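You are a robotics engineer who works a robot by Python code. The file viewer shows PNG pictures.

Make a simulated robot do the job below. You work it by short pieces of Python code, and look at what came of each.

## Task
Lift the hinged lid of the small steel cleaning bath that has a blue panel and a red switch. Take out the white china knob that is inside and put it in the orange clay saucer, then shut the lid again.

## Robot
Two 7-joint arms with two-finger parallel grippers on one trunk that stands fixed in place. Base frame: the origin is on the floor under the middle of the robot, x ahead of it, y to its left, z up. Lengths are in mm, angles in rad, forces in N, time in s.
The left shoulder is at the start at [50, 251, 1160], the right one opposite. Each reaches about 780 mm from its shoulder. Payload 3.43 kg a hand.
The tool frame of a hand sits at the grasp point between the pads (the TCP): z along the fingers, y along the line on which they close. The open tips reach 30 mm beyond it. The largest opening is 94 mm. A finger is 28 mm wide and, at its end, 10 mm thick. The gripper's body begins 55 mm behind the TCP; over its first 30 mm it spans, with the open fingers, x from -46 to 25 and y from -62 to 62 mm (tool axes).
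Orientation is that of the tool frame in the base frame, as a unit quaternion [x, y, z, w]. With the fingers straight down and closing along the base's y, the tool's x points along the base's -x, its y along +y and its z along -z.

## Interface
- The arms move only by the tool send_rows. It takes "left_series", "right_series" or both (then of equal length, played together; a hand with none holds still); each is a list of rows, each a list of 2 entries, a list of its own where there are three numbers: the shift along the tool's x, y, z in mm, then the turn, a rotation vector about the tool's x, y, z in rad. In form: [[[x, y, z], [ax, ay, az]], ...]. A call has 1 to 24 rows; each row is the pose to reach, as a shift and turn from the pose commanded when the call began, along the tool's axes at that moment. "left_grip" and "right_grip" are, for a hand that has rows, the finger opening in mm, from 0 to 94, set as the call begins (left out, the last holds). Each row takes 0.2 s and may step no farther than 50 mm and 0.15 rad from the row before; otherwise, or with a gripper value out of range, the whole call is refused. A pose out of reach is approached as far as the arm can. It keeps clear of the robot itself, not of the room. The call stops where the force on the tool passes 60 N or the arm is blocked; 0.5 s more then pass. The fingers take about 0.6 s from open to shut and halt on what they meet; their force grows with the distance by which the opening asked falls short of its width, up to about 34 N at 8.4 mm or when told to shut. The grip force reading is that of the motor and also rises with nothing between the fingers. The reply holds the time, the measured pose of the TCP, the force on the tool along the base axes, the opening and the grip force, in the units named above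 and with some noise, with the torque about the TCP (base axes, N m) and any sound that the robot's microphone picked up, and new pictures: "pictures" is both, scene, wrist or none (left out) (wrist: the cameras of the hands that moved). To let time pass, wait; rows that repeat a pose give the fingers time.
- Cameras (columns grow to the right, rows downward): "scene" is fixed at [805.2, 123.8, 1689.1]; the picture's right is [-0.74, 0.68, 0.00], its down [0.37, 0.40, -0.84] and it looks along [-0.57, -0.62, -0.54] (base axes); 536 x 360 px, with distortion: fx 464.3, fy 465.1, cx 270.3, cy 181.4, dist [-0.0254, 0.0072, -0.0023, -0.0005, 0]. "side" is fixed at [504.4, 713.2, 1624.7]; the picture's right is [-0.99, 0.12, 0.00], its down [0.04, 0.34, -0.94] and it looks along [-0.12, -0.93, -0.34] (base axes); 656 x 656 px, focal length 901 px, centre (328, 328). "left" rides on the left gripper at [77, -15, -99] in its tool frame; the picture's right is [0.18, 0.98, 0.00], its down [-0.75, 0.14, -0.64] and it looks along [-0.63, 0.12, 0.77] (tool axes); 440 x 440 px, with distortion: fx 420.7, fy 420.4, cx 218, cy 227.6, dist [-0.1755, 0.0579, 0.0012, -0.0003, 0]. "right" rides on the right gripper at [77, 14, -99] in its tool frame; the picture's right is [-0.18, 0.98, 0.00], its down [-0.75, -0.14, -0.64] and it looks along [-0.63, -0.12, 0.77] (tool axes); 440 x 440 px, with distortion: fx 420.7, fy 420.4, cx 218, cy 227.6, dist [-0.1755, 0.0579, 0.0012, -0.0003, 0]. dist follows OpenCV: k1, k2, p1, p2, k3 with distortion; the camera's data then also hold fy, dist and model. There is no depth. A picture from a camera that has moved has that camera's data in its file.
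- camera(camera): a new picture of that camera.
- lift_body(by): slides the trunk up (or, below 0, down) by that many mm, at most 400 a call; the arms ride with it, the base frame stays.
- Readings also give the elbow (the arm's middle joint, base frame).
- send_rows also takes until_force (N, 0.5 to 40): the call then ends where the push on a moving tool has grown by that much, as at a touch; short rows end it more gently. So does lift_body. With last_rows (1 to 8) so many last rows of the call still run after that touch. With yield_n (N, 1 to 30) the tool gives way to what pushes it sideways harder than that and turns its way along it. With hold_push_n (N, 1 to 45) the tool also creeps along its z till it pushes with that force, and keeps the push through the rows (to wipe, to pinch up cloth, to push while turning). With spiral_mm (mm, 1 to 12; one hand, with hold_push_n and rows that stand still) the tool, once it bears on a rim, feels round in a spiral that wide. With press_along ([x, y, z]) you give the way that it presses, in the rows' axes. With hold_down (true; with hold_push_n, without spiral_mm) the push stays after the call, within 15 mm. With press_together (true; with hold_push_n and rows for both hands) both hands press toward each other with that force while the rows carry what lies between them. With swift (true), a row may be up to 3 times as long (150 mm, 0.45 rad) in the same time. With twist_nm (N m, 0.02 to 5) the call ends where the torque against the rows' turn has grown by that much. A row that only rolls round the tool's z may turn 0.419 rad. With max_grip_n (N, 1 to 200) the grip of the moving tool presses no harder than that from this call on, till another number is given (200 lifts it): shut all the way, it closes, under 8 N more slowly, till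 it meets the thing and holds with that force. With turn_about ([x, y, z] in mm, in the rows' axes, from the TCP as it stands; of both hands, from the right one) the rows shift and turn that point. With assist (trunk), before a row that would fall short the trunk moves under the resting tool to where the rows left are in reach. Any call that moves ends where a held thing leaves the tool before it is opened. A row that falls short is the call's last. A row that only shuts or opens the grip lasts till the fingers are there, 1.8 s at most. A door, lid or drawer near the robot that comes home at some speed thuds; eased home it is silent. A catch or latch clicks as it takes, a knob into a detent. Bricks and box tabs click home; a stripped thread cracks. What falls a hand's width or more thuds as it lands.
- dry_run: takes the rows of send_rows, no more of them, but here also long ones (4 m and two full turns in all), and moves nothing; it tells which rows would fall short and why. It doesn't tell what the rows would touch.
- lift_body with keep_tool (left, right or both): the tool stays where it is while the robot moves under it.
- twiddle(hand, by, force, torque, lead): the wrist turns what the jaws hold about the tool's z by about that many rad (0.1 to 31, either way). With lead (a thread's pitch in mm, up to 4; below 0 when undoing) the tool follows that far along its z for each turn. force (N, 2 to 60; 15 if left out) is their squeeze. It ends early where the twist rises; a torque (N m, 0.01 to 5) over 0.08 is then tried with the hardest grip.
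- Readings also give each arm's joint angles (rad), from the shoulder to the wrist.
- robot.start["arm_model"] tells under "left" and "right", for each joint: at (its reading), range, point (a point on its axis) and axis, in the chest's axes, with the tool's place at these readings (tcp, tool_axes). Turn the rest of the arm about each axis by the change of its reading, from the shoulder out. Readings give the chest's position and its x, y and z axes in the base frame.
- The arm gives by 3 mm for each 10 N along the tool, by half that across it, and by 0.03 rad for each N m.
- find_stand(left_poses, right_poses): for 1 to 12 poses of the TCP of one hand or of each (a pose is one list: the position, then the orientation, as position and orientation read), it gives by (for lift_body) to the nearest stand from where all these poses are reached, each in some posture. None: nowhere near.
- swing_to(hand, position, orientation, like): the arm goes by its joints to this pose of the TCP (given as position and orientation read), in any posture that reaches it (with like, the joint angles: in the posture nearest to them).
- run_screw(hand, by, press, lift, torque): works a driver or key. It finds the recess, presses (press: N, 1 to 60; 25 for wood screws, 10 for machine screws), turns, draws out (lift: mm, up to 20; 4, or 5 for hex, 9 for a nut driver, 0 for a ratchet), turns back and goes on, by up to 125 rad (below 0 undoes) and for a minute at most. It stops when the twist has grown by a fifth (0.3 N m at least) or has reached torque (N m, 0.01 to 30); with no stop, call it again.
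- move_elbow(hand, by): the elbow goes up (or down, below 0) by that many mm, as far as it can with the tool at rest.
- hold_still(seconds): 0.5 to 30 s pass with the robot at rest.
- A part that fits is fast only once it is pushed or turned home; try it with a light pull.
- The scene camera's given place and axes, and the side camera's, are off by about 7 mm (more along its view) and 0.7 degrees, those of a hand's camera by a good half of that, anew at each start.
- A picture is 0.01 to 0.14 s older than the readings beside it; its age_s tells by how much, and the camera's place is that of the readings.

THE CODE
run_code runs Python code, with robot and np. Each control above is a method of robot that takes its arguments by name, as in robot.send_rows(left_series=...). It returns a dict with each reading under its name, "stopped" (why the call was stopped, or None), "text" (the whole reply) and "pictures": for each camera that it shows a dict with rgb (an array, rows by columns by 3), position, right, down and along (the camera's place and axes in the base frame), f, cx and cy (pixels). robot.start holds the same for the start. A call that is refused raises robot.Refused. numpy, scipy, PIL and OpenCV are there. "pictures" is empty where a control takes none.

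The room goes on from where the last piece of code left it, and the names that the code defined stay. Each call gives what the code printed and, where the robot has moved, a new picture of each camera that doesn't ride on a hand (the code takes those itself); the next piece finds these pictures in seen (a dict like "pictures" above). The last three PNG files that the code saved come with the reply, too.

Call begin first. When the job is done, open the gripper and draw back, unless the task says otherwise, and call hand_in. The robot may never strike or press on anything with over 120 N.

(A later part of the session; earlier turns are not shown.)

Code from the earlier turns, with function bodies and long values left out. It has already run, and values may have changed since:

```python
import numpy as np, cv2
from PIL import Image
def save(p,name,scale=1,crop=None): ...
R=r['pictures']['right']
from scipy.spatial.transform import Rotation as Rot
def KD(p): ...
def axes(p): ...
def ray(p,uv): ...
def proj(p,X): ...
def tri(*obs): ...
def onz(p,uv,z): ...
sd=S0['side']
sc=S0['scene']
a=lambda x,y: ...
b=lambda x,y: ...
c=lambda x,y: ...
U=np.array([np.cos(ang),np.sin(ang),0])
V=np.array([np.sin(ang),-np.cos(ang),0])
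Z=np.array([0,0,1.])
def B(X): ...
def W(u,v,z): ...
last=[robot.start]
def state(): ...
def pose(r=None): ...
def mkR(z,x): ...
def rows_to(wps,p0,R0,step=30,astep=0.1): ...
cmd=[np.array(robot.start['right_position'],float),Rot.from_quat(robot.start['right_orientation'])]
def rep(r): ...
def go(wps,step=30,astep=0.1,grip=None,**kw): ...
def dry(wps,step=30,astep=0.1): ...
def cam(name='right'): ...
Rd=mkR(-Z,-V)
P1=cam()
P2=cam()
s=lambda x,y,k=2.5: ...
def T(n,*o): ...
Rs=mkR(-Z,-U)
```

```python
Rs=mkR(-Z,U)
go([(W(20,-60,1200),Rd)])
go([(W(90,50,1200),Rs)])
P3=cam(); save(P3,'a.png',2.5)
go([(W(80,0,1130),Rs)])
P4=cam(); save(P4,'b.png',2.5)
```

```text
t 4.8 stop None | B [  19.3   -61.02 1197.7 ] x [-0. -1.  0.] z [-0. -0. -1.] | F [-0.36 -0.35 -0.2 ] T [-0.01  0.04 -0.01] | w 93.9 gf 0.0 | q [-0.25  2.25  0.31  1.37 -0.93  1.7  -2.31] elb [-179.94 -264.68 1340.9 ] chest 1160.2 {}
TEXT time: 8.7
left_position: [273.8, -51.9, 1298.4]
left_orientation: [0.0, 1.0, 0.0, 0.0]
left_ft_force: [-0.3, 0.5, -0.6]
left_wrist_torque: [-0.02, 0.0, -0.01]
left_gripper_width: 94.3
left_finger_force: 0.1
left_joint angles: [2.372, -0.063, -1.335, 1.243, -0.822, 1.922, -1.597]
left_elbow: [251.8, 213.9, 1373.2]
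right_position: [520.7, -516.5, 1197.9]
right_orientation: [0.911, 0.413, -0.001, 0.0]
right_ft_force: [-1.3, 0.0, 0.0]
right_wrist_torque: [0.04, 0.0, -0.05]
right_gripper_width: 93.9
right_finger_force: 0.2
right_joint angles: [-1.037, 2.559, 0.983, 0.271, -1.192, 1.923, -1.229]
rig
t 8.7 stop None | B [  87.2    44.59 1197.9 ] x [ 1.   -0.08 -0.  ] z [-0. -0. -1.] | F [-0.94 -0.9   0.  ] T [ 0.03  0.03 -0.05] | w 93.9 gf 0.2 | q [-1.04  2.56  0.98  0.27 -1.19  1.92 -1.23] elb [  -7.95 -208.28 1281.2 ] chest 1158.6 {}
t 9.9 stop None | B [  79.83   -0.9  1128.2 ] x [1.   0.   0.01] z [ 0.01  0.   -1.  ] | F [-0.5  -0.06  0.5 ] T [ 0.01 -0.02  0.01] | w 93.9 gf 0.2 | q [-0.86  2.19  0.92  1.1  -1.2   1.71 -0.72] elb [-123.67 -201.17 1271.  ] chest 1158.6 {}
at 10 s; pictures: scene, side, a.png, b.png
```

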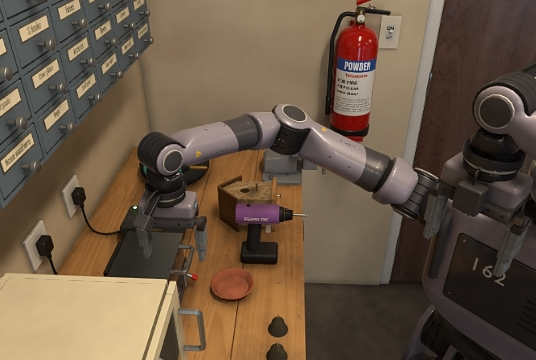

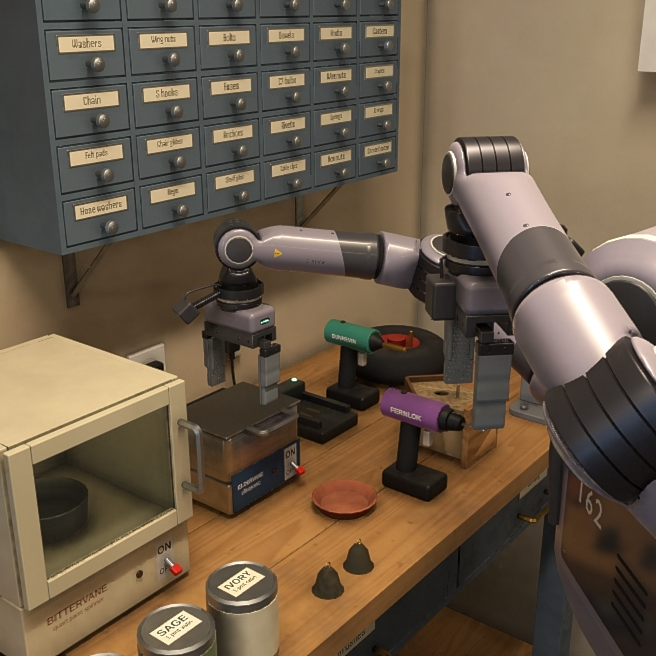

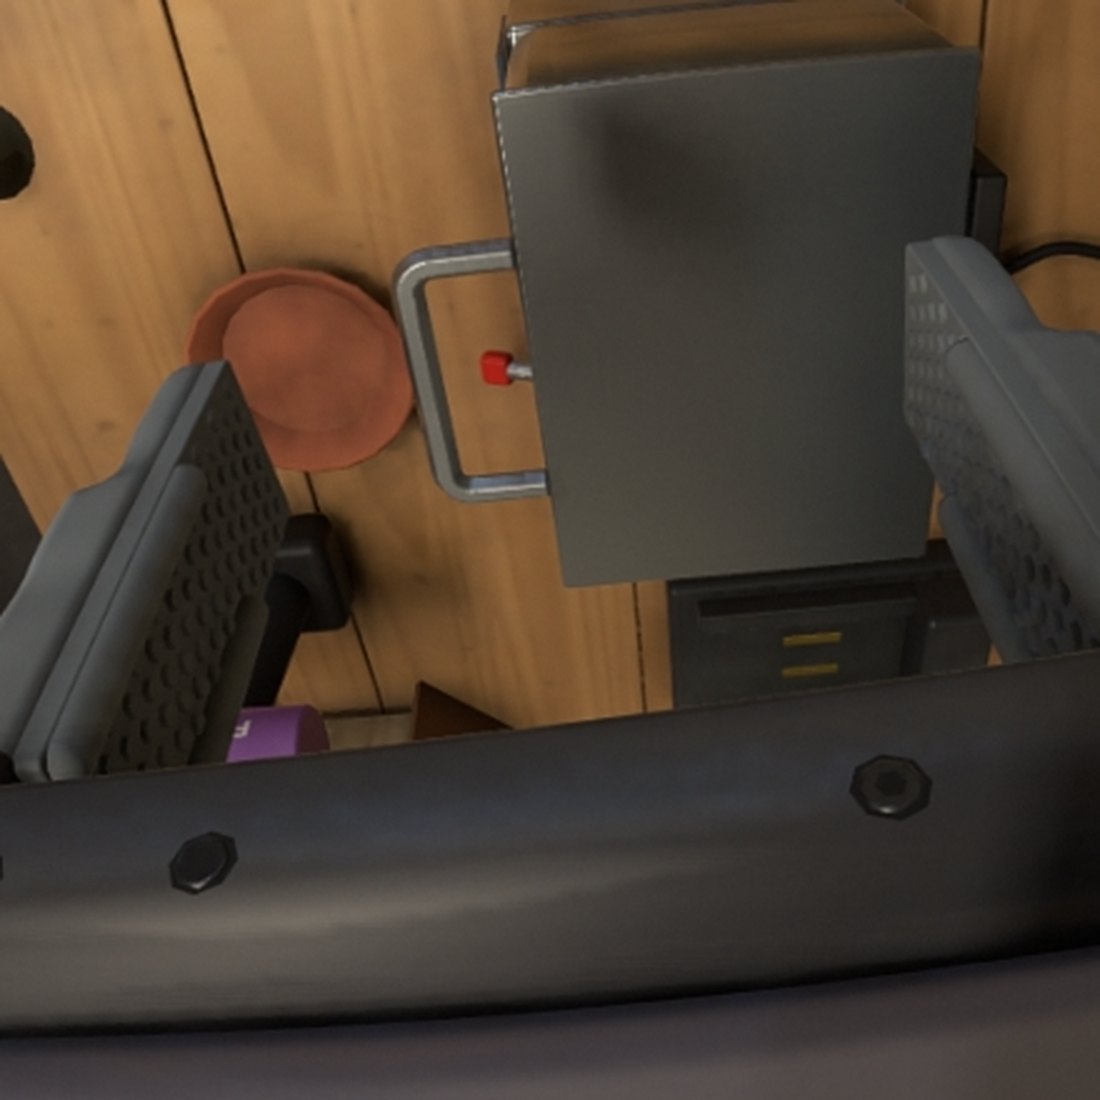

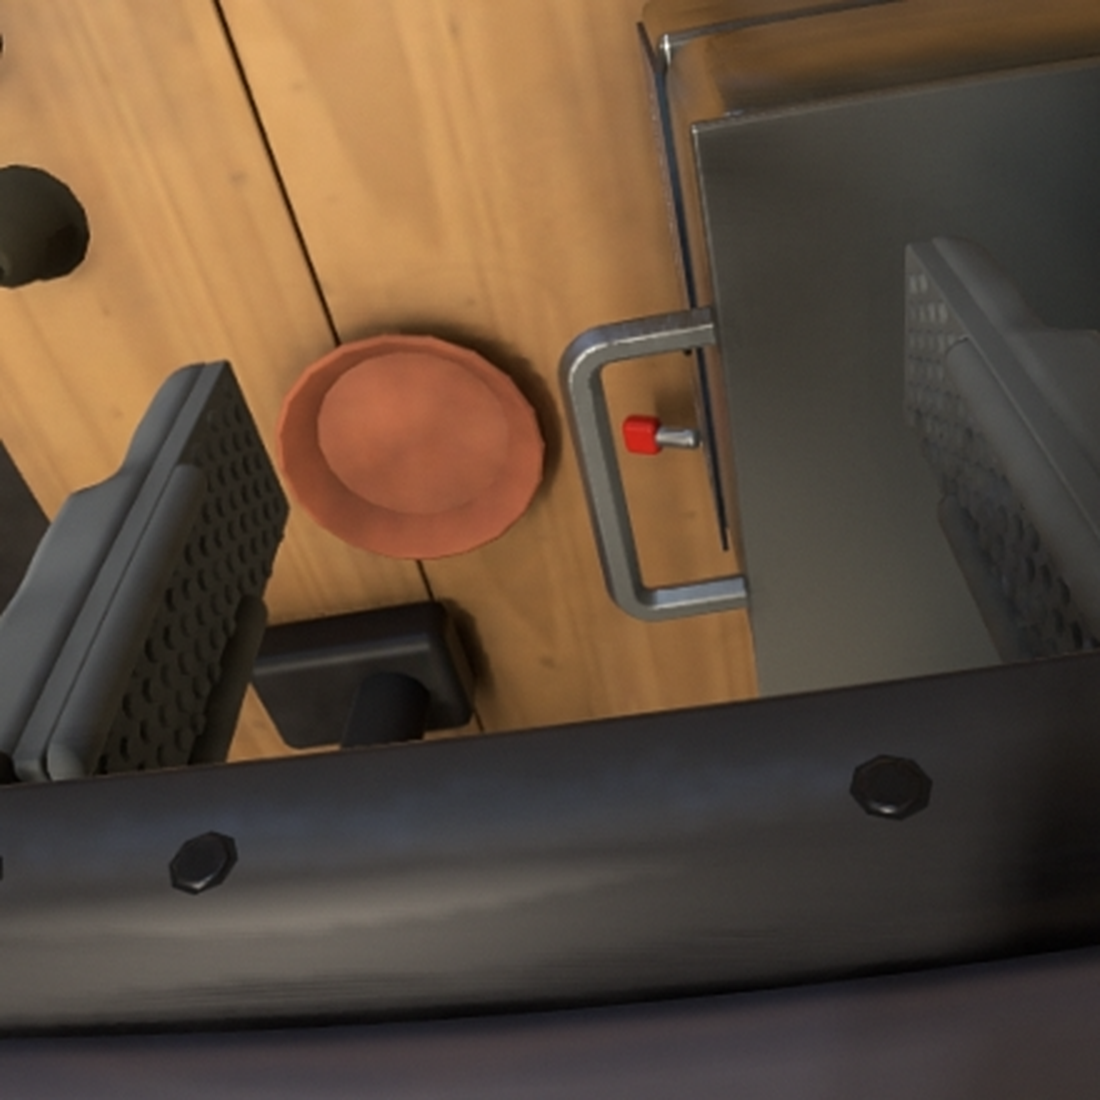

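```python
from scipy.optimize import least_squares
for p in (R,P1,P2,P3,P4): p['id']='r'
sd['id']='sd'; sc['id']='sc'
obs={
'lidF-':[(P1,s(440,599)),(P2,s(350,683)),(P3,s(564,587)),(sd,a(562,243)),(sc,b(493,254))],
'lidF+':[(P1,s(888,530)),(P2,s(974,592)),(P3,s(495,95)),(P4,s(694,126)),(sd,a(268,394))],
'lidB-':[(P3,s(925,555)),(sd,a(333,168)),(sc,b(276,245))],
'sw':[(P1,s(510,388)),(P2,s(459,388)),(P3,s(497,368)),(P4,s(642,435)),(sd,a(562,520)),(sc,b(538,428)),(R,c(940,272))],
'saucerb':[(P1,s(463,172)),(P2,s(394,100)),(P4,s(417,432))],
'saucerrim':[(P1,s(462,180)),(P4,s(412,446)),(P3,s(303,369)),(sd,a(738,622)),(sc,b(688,455)),(R,c(996,149))],
'root-':[(P1,s(553,578)),(P2,s(512,657)),(P3,s(548,483)),(P4,s(745,593)),(sc,b(478,305))],
'root+':[(P1,s(765,544)),(P2,s(808,614)),(P3,s(513,254)),(P4,s(714,326)),(sc,b(444,408))],
'corner-':[(P1,s(545,513)),(P2,s(490,574)),(P3,s(452,483)),(P4,s(632,599)),(sc,b(528,310))],
'corner+':[(P1,s(755,481)),(P2,s(800,527)),(P3,s(412,271)),(P4,s(587,353)),(sd,a(408,369))],
'led':[(P1,s(606,421)),(P2,s(589,431)),(sd,a(458,523)),(R,c(982,328))],
}
def adj(p,x):
    q=dict(p);M=axes(p);q['position']=np.array(p['position'])+M.T@x[:3]
    M2=Rot.from_rotvec(x[3:]).as_matrix()@M;q['right'],q['down'],q['along']=M2;return q
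ids=['r','sd','sc']
def BA(obs):
    names=list(obs);X0=np.array([tri(*obs[n])[0] for n in names])
    def f(x):
        off={k:x[6*i:6*i+6] for i,k in enumerate(ids)};X=x[18:].reshape(-1,3);res=[]
        for n,Xi in zip(names,X):
            for p,uv in obs[n]: res+=list((proj(adj(p,off[p['id']]),Xi)[0]-uv)/0.8)
        for k in ids:
            sg=(2.5,0.005) if k=='r' else (5,0.009)
            res+=list(off[k][:3]/sg[0])+list(off[k][3:]/sg[1])
        return np.array(res)
    so=least_squares(f,np.r_[np.zeros(18),X0.ravel()],loss='soft_l1',x_scale='jac')
    off={k:so.x[6*i:6*i+6] for i,k in enumerate(ids)};X=dict(zip(names,so.x[18:].reshape(-1,3)))
    print('rms',np.sqrt(np.mean(so.fun**2)))
    for k in ids: print(k,off[k][:3],np.degrees(off[k][3:]))
    for n in names: print(n,B(X[n]))
    return off,X
off,X=BA(obs)
def A(p,i=None): return adj(p,off[i or p.get('id','r')])
zl=X['lidF+'][2]
print('lidB+',B(onz(A(P3),s(980,48),zl)),'block',B(onz(A(P3),s(1006,177),zl)),B(onz(A(P3),s(975,177),zl)))
print('bar dia',B(onz(A(P4),s(580,480),zl)),B(onz(A(P4),s(621,474),zl)))
```

```text
rms 0.6710161274333988
r [-2.28  0.95  2.09] [ 0.22  0.29 -0.  ]
sd [-0.8   0.16 -2.75] [ 0.21  0.12 -0.34]
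sc [ 1.17 -1.23 -2.99] [ 0.04 -0.15  0.16]
lidF- [ -80.44   29.3  1015.78]
lidF+ [  89.44   27.66 1013.97]
lidB- [ -82.45  158.52 1011.9 ]
sw [-51.25   5.06 906.93]
saucerb [-54.55 -83.89 872.38]
saucerrim [-53.87 -83.85 885.58]
root- [ -35.25   27.79 1015.3 ]
root+ [  44.54   26.81 1014.52]
corner- [ -33.09   -2.56 1014.78]
corner+ [  42.96   -2.39 1014.48]
led [-10.5   24.2  916.16]
lidB+ [  91.53  154.77 1013.97] block [  55.68  166.28 1013.97] [  56.14  157.26 1013.97]
bar dia [   8.32   -9.84 1013.97] [   8.24    0.37 1013.97]
at 10 s; pictures: none, as the robot has not moved
```

```python
def Rp(deg):
    t=np.radians(deg); return mkR(V*np.cos(t)-Z*np.sin(t),U)
def at_bar(bar,pitch,back=16):
    Rr=Rp(pitch); return (np.array(bar)-Rr.apply([0,0,back]),Rr)
H=np.array([159.,1013.]); bar0=np.array([-4.5,1014.3]); ub=4.5
def barpos(th,H=H,dr=0):
    d=bar0-H; r=np.linalg.norm(d); a0=np.arctan2(d[1],-d[0]); t=a0+np.radians(th)
    return W(ub,H[0]-(r+dr)*np.cos(t),H[1]+(r+dr)*np.sin(t))
wps=[(W(20,-70,1130),Rp(70)),at_bar(barpos(0),25,70),at_bar(barpos(0),25)]
dry(wps,50,0.15)
dry(wps+[at_bar(barpos(t),25+t*0.15) for t in (20,40,60,80,100,110)],80,0.2)
```

```text
every row is in reach
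every row is in reach
at 10 s; pictures: scene, side
```

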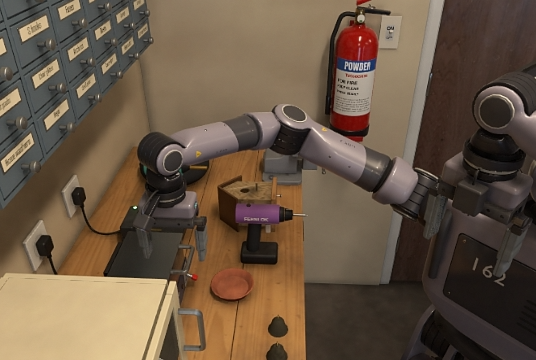

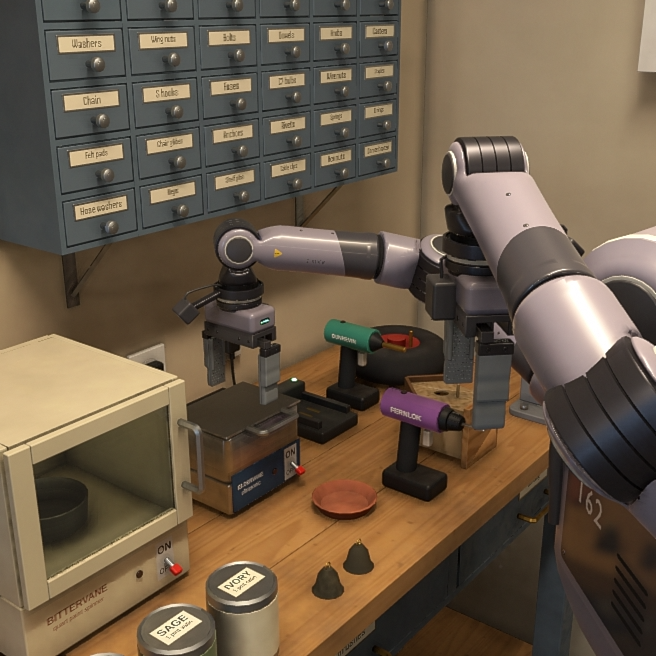

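```python
go([(W(20,-70,1130),Rp(70))],grip=32)
go([(W(5,-75,1090),Rp(40))])
go([at_bar(barpos(0),25,70)])
P5=cam()
def mark(p,pts,name,k=2.5,i='r',crop=None):
    im=cv2.resize(p['rgb'],None,fx=k,fy=k,interpolation=cv2.INTER_CUBIC)
    for q in proj(A(p,i),pts): cv2.circle(im,tuple(int(round((v+.5)*k)) for v in q),4,(0,255,0),1)
    im=Image.fromarray(im)
    if crop: im=im.crop([int(v*k) for v in crop])
    im.save(name)
mark(P5,[X[n] for n in X]+[barpos(0)],'a.png')
```

```text
t 11.4 stop None | B [  18.57  -70.34 1128.4 ] x [ 1.   -0.    0.01] z [ 0.01  0.34 -0.94] | F [ 0.27 -0.57  0.6 ] T [ 0.02  0.02 -0.01] | w 32.4 gf 0.1 | q [-0.45  1.76  0.84  1.88 -1.62  1.75 -0.38] elb [-237.96 -234.25 1215.1 ] chest 1158.6 {}
t 13.1 stop None | B [   4.77  -75.33 1089.3 ] x [ 1. -0.  0.] z [ 0.    0.77 -0.64] | F [ 0.05 -0.92  0.  ] T [-0.01 -0.01  0.01] | w 32.4 gf 0.0 | q [-0.48  1.45  0.75  2.33 -2.35  1.69 -0.25] elb [-270.57 -258.64 1133.5 ] chest 1158.6 {}
t 14.2 stop None | B [   3.91  -67.96 1043.9 ] x [ 1. -0.  0.] z [ 0.    0.91 -0.42] | F [ 0.28 -0.15 -0.3 ] T [-0.03  0.03  0.02] | w 32.4 gf 0.2 | q [-0.87  1.42  0.78  2.42 -2.85  1.54 -0.02] elb [-282.63 -268.76 1124.8 ] chest 1155.6 {}
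at 14 s; pictures: scene, side, a.png
```

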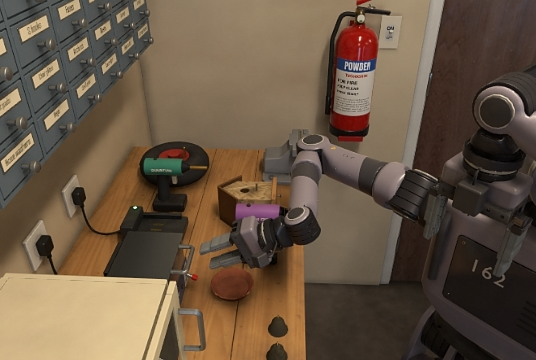

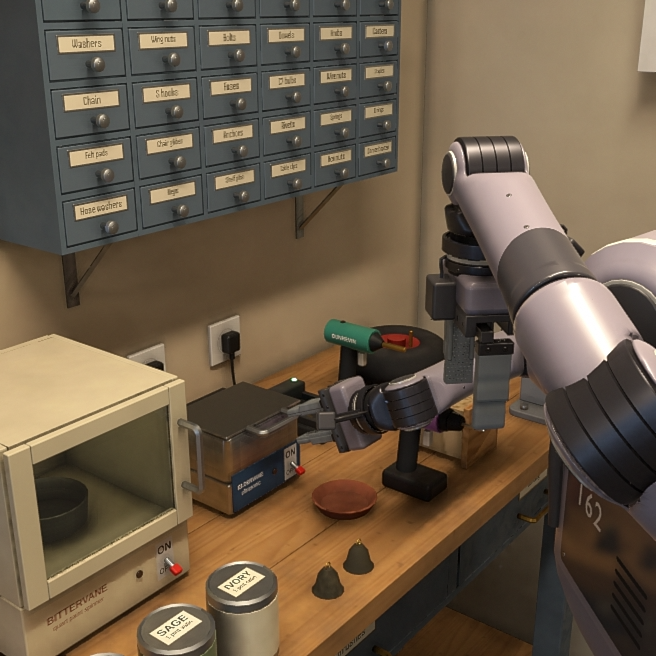

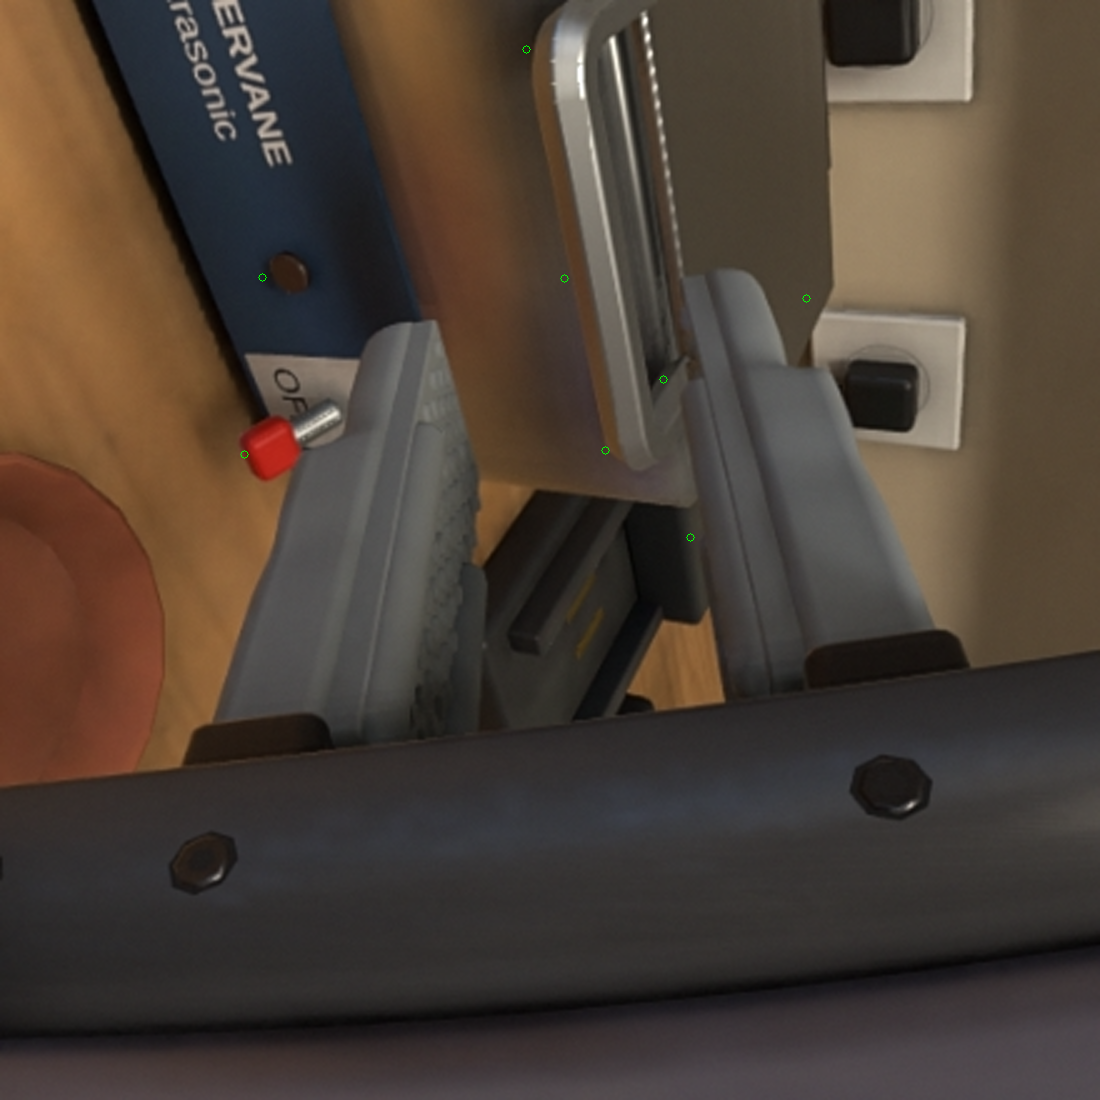

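```python
rep(state())
P5b=cam(); print(P5['position'],P5b['position'],P5['along'],P5b['along'],P5['age_s'])
mark(P5b,[X[n] for n in X]+[barpos(0)],'a.png')
```

```text
t 14.7 stop None | B [   3.91  -67.96 1043.8 ] x [ 1. -0.  0.] z [ 0.    0.91 -0.42] | F [ 0.43  0.42 -0.7 ] T [ 0.01 -0.    0.01] | w 32.4 gf 0.1 | q [-0.87  1.42  0.77  2.42 -2.85  1.54 -0.02] elb [-282.63 -268.76 1124.8 ] chest 1155.7 {}
[ 379.6 -379.  1099.5] [ 379.6 -379.  1099.3] [-0.   -0.9  -0.43] [-0.   -0.9  -0.43] 0.055
at 15 s; pictures: scene, side, a.png
```

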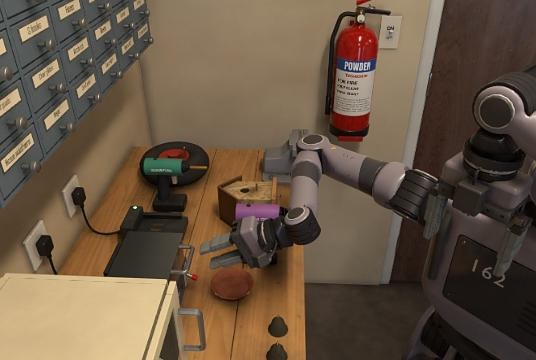

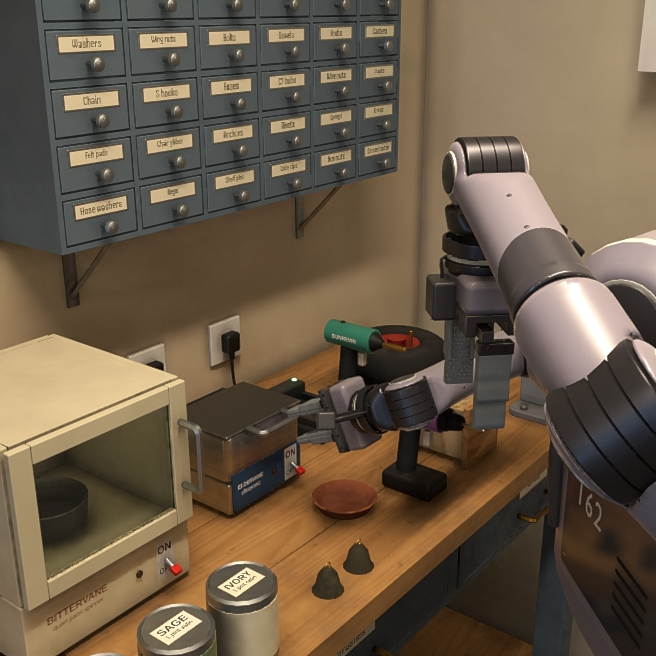

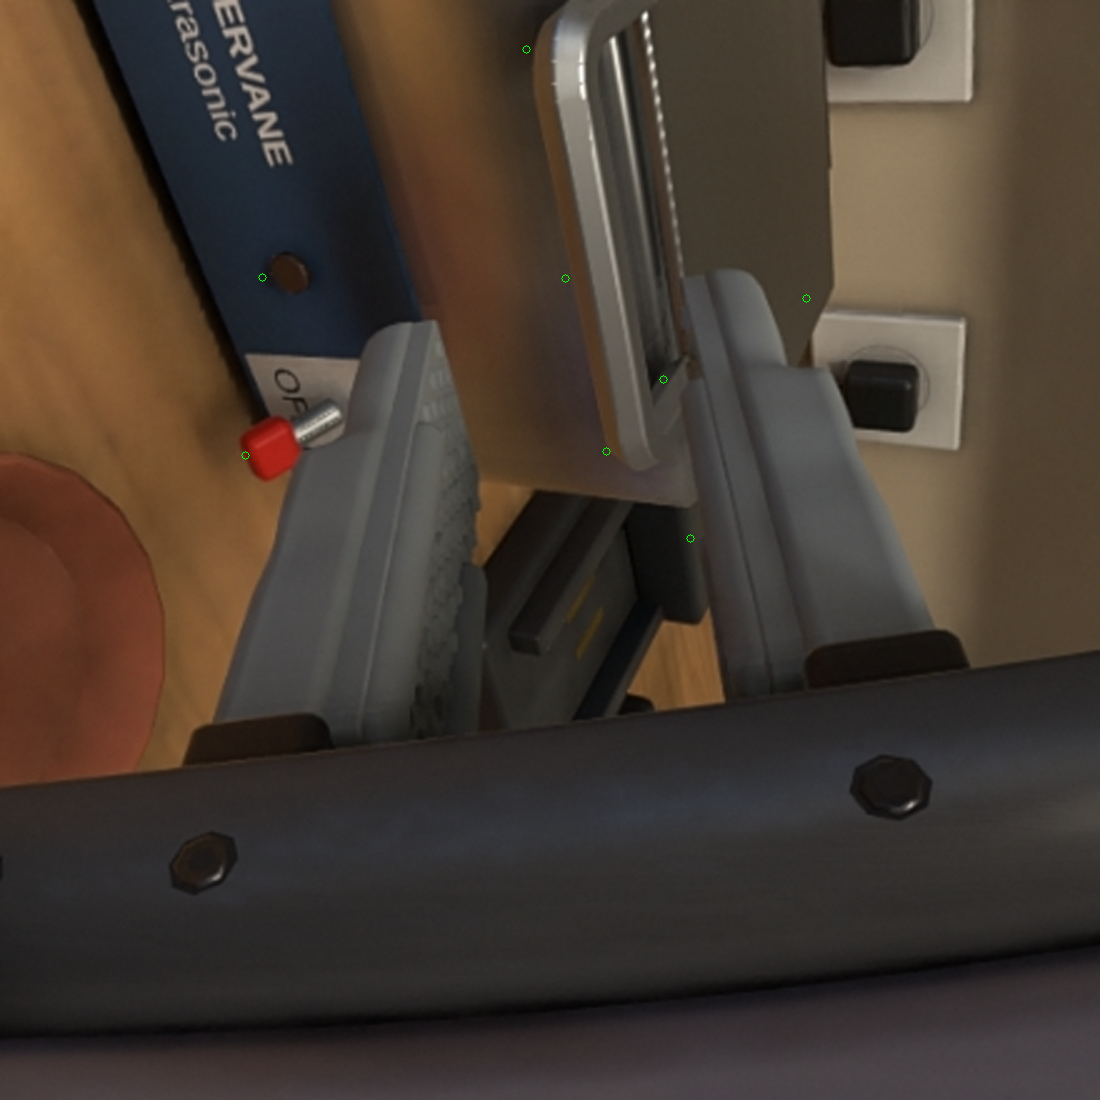

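```python
P5b['id']='r'
obs['sw'].append((P5b,s(271,447)));obs['led'].append((P5b,s(289,273)));obs['lidB-'].append((P5b,s(834,286)))
obs['corner-'].append((P5b,s(634,452)));obs['corner+'].append((P5b,s(565,42)))
pt,Rt=pose()
toolcam=dict(P5b);toolcam['position']=Rt.inv().apply(P5b['position']-pt)
for k in('right','down','along'): toolcam[k]=Rt.inv().apply(P5b[k])
print(toolcam['position'],toolcam['along'])
tips=[((1,-46.95),s(230,361)),((-1,-46.95),s(289,510)),((1,46.95),s(906,245)),((-1,46.95),s(904,412)),((1,-16.2),s(437,321)),((1,16.2),s(682,277))]
def BA(obs):
    names=list(obs);X0=np.array([tri(*obs[n])[0] for n in names])
    def f(x):
        off={k:x[6*i:6*i+6] for i,k in enumerate(ids)};X=x[21:].reshape(-1,3);res=[]
        for n,Xi in zip(names,X):
            for p,uv in obs[n]: res+=list((proj(adj(p,off[p['id']]),Xi)[0]-uv)/0.8)
        for (sx,y),uv in tips: res+=list((proj(adj(toolcam,off['r']),[sx*x[18],y+np.sign(y)*x[20],x[19]])[0]-uv)/1.0)
        res+=[(x[18]-13)/3,(x[19]-30)/1.5,x[20]/1]
        for k in ids:
            sg=(2.5,0.005) if k=='r' else (5,0.009)
            res+=list(off[k][:3]/sg[0])+list(off[k][3:]/sg[1])
        return np.array(res)
    so=least_squares(f,np.r_[np.zeros(18),13,30,0,X0.ravel()],loss='soft_l1',x_scale='jac')
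    off={k:so.x[6*i:6*i+6] for i,k in enumerate(ids)};X=dict(zip(names,so.x[21:].reshape(-1,3)))
    print('rms',np.sqrt(np.mean(so.fun**2)),'tip',so.x[18:21])
    for k in ids: print(k,off[k][:3],np.degrees(off[k][3:]))
    for n in names: print(n,B(X[n]),[np.round(proj(adj(p,off[p['id']]),X[n])[0]-uv,1).tolist() for p,uv in obs[n]])
    return off,X
off,X=BA(obs)
```

```text
[ 77.69  14.4  -99.67] [-0.63 -0.12  0.77]
rms 0.8541683983229108 tip [13.6  29.42  1.12]
r [-3.56  3.94 -1.77] [ 0.29  0.16 -0.03]
sd [ 0.14  0.5  -3.8 ] [-0.04  0.17 -0.25]
sc [ 1.34 -2.05 -3.53] [-0.14 -0.16  0.04]
lidF- [ -80.72   28.9  1021.26] [[-0.4, -0.6], [0.2, -0.1], [0.0, 0.0], [-0.5, -0.6], [-0.4, -0.4]]
lidF+ [  89.36   27.04 1019.71] [[-0.5, -0.6], [1.7, -0.6], [-0.1, -0.4], [0.8, 1.4], [-0.4, -0.2]]
lidB- [ -78.62  155.93 1022.18] [[-0.5, 0.4], [-0.4, -0.9], [-0.9, -0.1], [-0.5, -0.2]]
sw [-51.14   4.63 913.65] [[0.1, -0.4], [0.6, 0.6], [-0.2, 0.3], [0.4, 1.1], [0.0, 0.2], [0.4, 0.1], [-0.4, -0.1], [-0.6, -0.2]]
saucerb [-54.74 -83.95 878.05] [[-0.3, -0.5], [0.2, 0.5], [-0.2, -0.0]]
saucerrim [-53.77 -83.94 891.52] [[0.1, 0.5], [0.2, 1.0], [-0.3, 0.2], [-0.1, 3.4], [0.7, 1.0], [0.2, 0.3]]
root- [ -35.34   27.36 1020.71] [[0.8, -0.3], [-0.6, 0.0], [-0.7, -0.3], [0.6, 0.2], [-0.4, 0.0]]
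root+ [  44.27   26.29 1019.76] [[0.4, -0.0], [0.1, -0.8], [-0.0, -0.3], [0.5, 0.8], [0.1, -0.2]]
corner- [ -33.83   -3.33 1020.36] [[-0.5, -0.3], [0.4, -1.8], [0.3, 1.2], [0.3, 2.2], [0.7, -0.1], [-0.1, -3.1]]
corner+ [  42.72   -2.96 1020.32] [[1.0, 0.4], [-0.2, 0.1], [-0.1, -0.4], [0.1, 1.2], [0.7, 0.3], [-0.3, -0.1]]
led [-10.86  22.76 923.62] [[0.4, -0.8], [-0.2, 0.3], [1.0, 0.1], [-1.3, -0.1], [-0.0, -0.4]]
at 15 s; pictures: none, as the robot has not moved
```

```python
H=np.array([158.,1019.]); bar0=np.array([-4.8,1020.0]); ub=4.5
go([at_bar(barpos(0),25,48)])
go([at_bar(barpos(0),25,16)],step=10,until_force=4)
P6=cam();P6['id']='r'
mark(P6,[X[n] for n in X]+[barpos(0)],'a.png')
save(cam('scene'),'b.png',6,(150,210,270,310))
```

```text
t 15.3 stop None | B [   3.9   -48.09 1038.7 ] x [ 1. -0.  0.] z [ 0.    0.91 -0.42] | F [-0.49  0.36  0.5 ] T [-0.02 -0.02 -0.01] | w 32.4 gf 0.0 | q [-0.87  1.44  0.76  2.34 -2.85  1.48 -0.02] elb [-282.31 -266.93 1127.7 ] chest 1155.7 {}
t 17.0 stop None | B [   4.44  -21.29 1026.1 ] x [ 1. -0.  0.] z [ 0.    0.91 -0.42] | F [-0.19  1.06  1.  ] T [-0.01  0.03 -0.01] | w 32.4 gf 0.1 | q [-0.89  1.48  0.7   2.22 -2.88  1.37  0.04] elb [-273.03 -258.11 1143.8 ] chest 1164.1 {}
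at 17 s; pictures: scene, side, a.png, b.png
```

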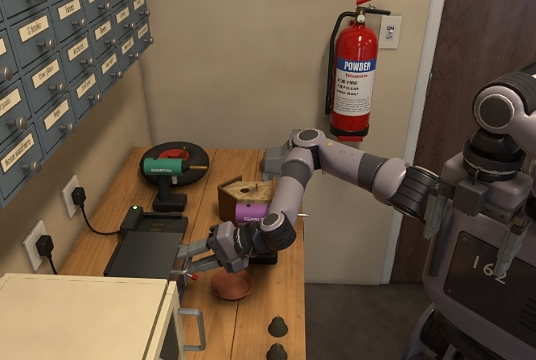

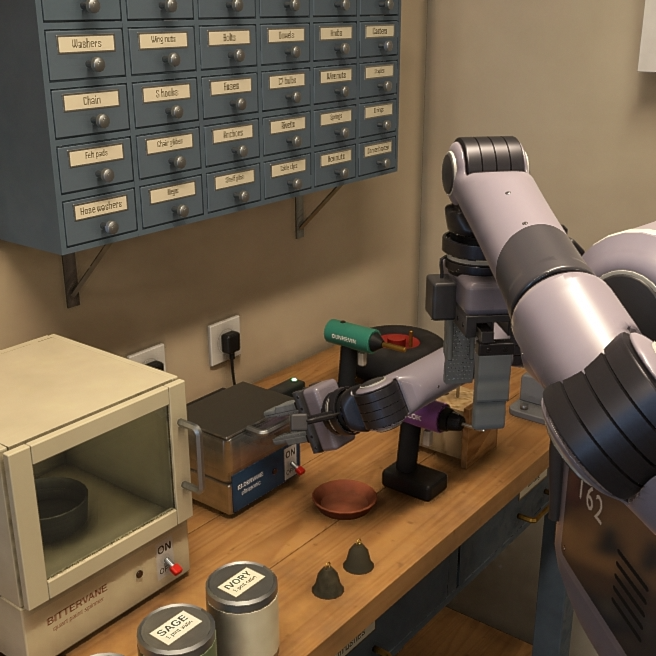

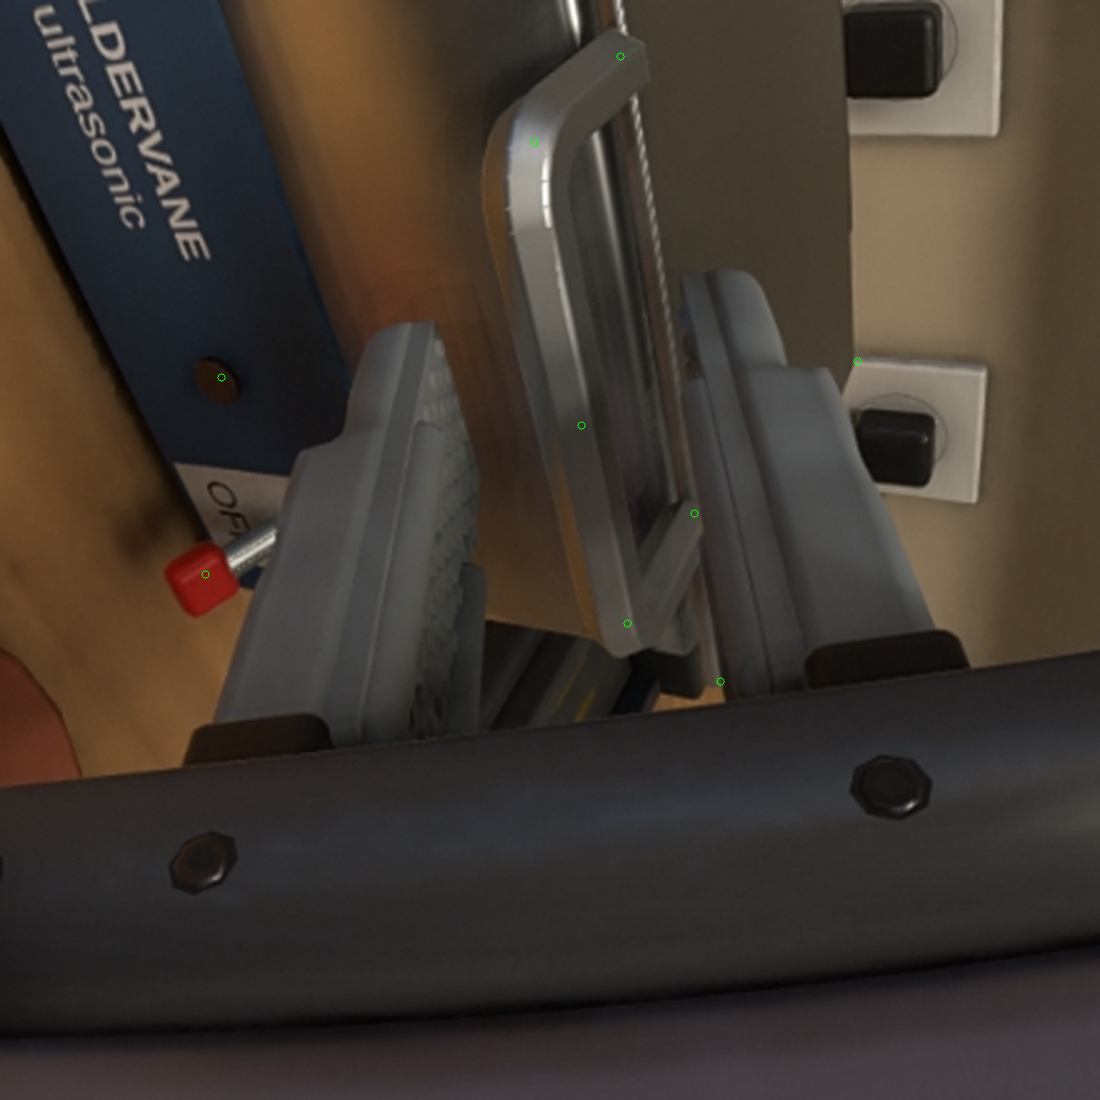

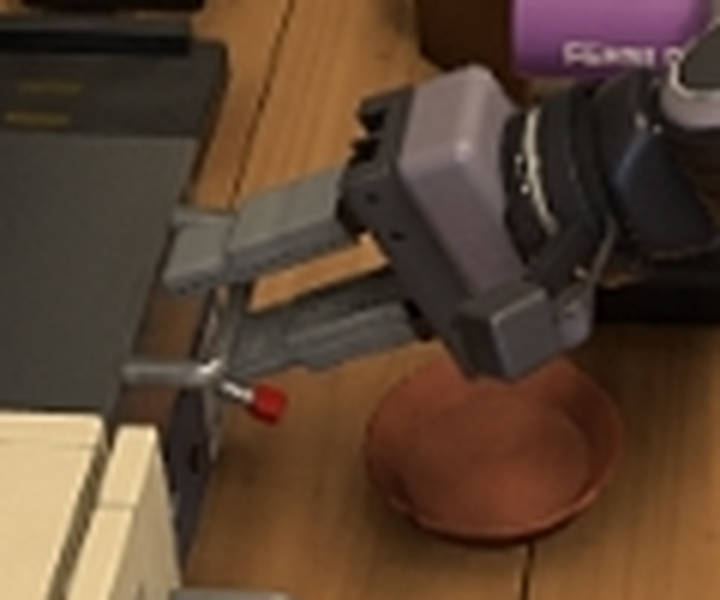

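```python
go([at_bar(barpos(0),30,14)],step=5,astep=0.04)
go([tuple(cmd)]*1,grip=0,max_grip_n=8)
rep(state())
```

```text
t 17.8 stop None | B [   4.08  -17.61 1027.5 ] x [ 1.   -0.    0.01] z [ 0.    0.87 -0.5 ] | F [-0.13  0.71 -0.9 ] T [0.01 0.01 0.01] | w 32.4 gf 0.1 | q [-0.85  1.48  0.73  2.2  -2.74  1.36 -0.04] elb [-273.18 -258.39 1144.5 ] chest 1164.1 {}
t 20.0 stop None | B [   4.29  -17.68 1027.3 ] x [ 1. -0. -0.] z [ 0.    0.87 -0.5 ] | F [0.58 0.56 0.5 ] T [-0.07 -0.2   0.13] | w 10.0 gf 11.2 | q [-0.86  1.48  0.73  2.2  -2.74  1.36 -0.04] elb [-274.47 -259.35 1142.3 ] chest 1164.1 {}
t 20.5 stop None | B [   4.29  -17.68 1027.3 ] x [ 1.   -0.01 -0.  ] z [ 0.    0.87 -0.5 ] | F [0.15 0.28 0.1 ] T [-0.03 -0.22  0.13] | w 9.9 gf 10.5 | q [-0.86  1.48  0.73  2.2  -2.74  1.36 -0.04] elb [-274.47 -259.35 1142.3 ] chest 1164.1 {}
at 21 s; pictures: scene, side
```

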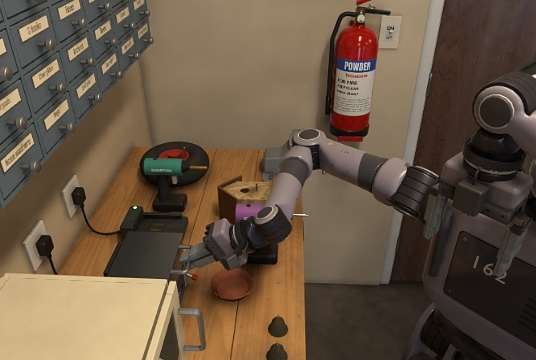

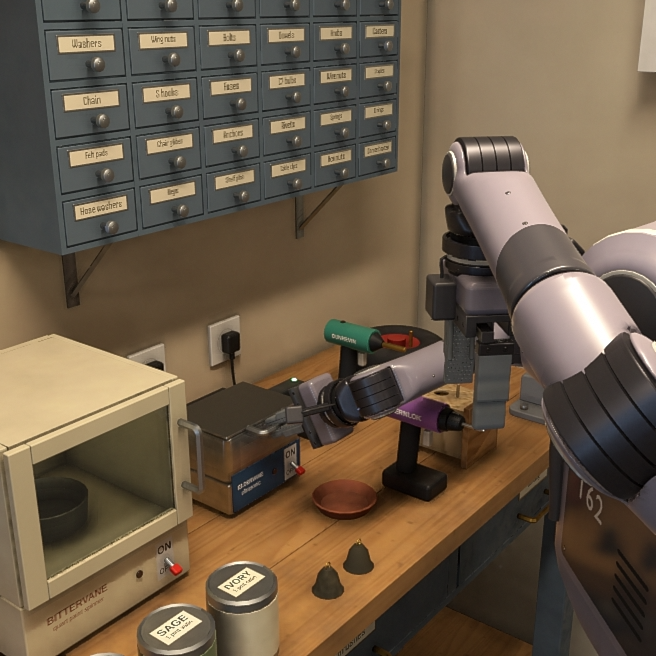

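```python
pitch=lambda th:30+th*0.12
cur=[0]
def arc(th1,dr=0,uf=8,d=3):
    th0=cur[0];n=max(1,int(np.ceil(abs(th1-th0)/d)))
    wps=[at_bar(barpos(t,H,dr),pitch(t),14) for t in np.linspace(th0,th1,n+1)[1:]]
    r=go(wps,step=20,until_force=uf)
    p,Rr=pose(r);bp=B(p+Rr.apply([0,0,14]));dd=bp[1:]-H
    th=np.degrees(np.arctan2(dd[1],-dd[0]));cur[0]=th if r['stopped'] else th1
    r2=state();f=np.array([V,Z])@np.array(r2['right_ft_force']);er=dd/np.linalg.norm(dd);et=np.array([er[1],-er[0]])
    print('  th',round(th,1),'r',round(np.linalg.norm(dd),1),'Frad',round(f@er,1),'Ftan',round(f@et,1),'w',r2['right_gripper_width'])
    return r
arc(10);
r=arc(30)
P=cam();save(P,'a.png',2)
```

```text
t 22.1 stop None | B [   3.9   -15.56 1055.2 ] x [ 1. -0. -0.] z [ 0.    0.85 -0.52] | F [-0.82 -2.32 -0.2 ] T [ 0.04 -0.14  0.16] | w 10.0 gf 7.1 | q [-0.79  1.48  0.79  2.19 -2.63  1.41 -0.15] elb [-270.81 -256.24 1146.1 ] chest 1164.1 {}
  th 10.1 r 164.2 Frad 2.4 Ftan -1.1 w 10.0
t 25.4 stop None | B [   4.47    5.01 1110.4 ] x [ 1.   -0.01 -0.  ] z [ 0.    0.84 -0.55] | F [ 2.24 -1.59  0.6 ] T [ 0.08 -0.11  0.22] | w 10.0 gf 6.5 | q [-0.69  1.54  0.88  2.08 -2.44  1.45 -0.3 ] elb [-264.31 -248.71 1160.5 ] chest 1164.1 {}
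  th 30.7 r 164.2 Frad 1.2 Ftan -1.6 w 9.9
at 26 s; pictures: scene, side, a.png
```

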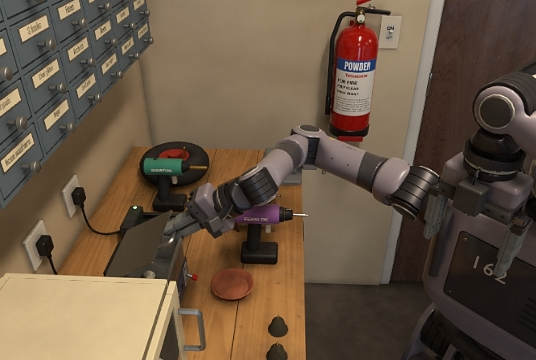

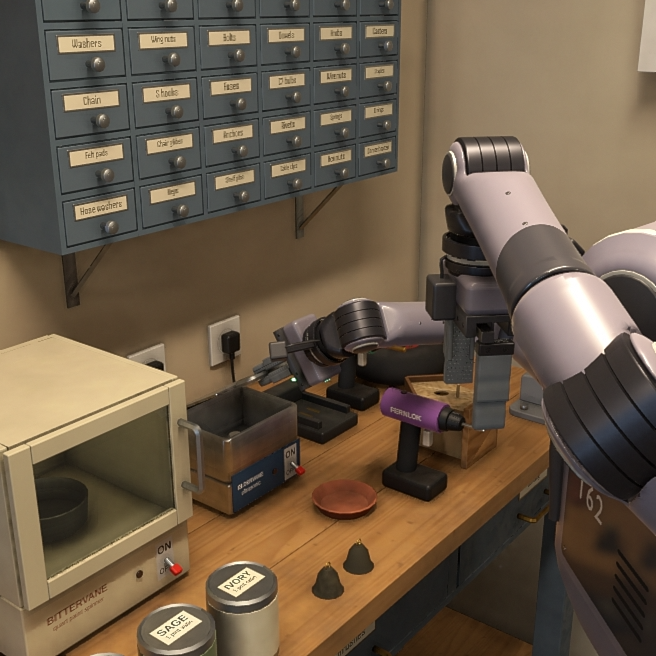

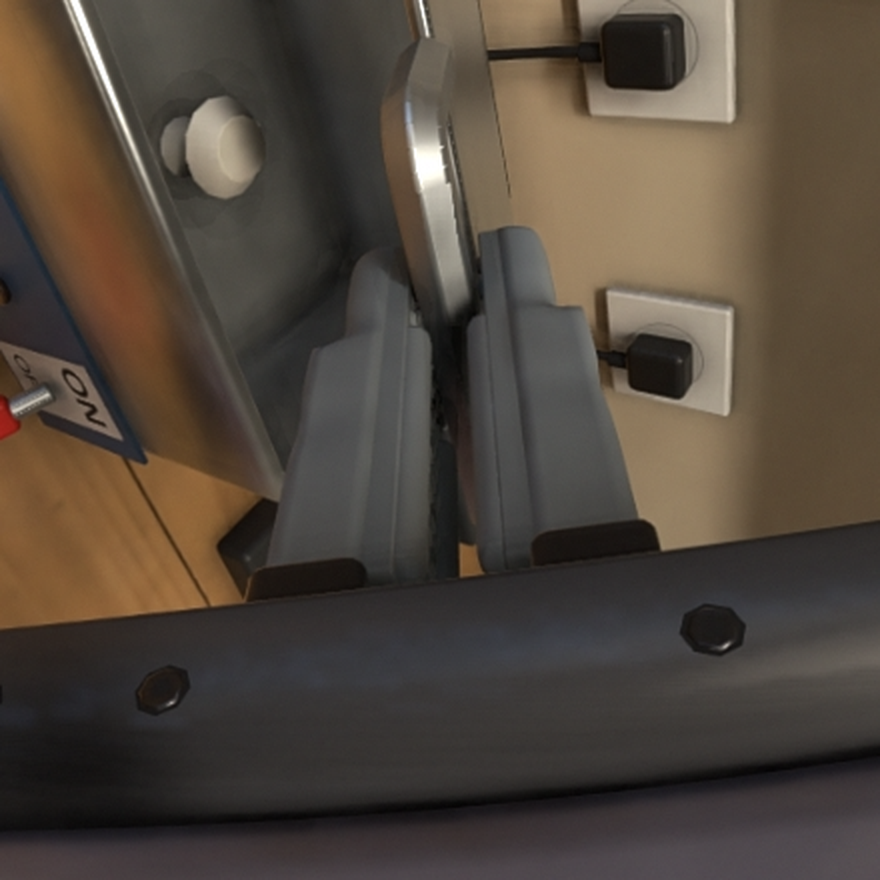

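```python
P7=P;P7['id']='r'
r=arc(45)
if not r['stopped']: r=arc(60)
P8=cam();P8['id']='r'
if not r['stopped']: r=arc(75)
P9=cam();P9['id']='r'
save(P8,'a.png',2);save(P9,'b.png',2)
```

```text
t 28.0 stop None | B [   4.85   30.54 1144.2 ] x [ 1.   -0.01  0.  ] z [ 0.01  0.82 -0.58] | F [ 1.8  -2.01  0.9 ] T [ 0.05 -0.09  0.16] | w 10.0 gf 7.1 | q [-0.64  1.63  0.9   1.93 -2.31  1.42 -0.4 ] elb [-252.75 -238.38 1181.4 ] chest 1164.1 {}
  th 45.3 r 164.9 Frad 0.8 Ftan -0.8 w 9.9
t 30.7 stop None | B [   5.25   65.96 1170.  ] x [ 1.   -0.01  0.01] z [ 0.01  0.79 -0.61] | F [ 3.3  -1.12  0.5 ] T [ 0.01 -0.06  0.18] | w 10.0 gf 7.0 | q [-0.62  1.74  0.91  1.72 -2.19  1.36 -0.5 ] elb [-236.55 -230.38 1210.5 ] chest 1164.1 {}
  th 60.4 r 163.9 Frad 1.0 Ftan -1.4 w 9.9
t 33.2 stop None | B [   5.42  103.94 1186.4 ] x [ 1. -0.  0.] z [ 0.01  0.78 -0.62] | F [ 3.02 -1.11  1.4 ] T [ 0.04 -0.03  0.19] | w 10.0 gf 6.7 | q [-0.66  1.86  0.9   1.49 -2.08  1.26 -0.59] elb [-211.38 -222.34 1235.9 ] chest 1164.1 {}
  th 74.8 r 164.4 Frad 1.4 Ftan -1.6 w 9.9
at 34 s; pictures: scene, side, a.png, b.png
```

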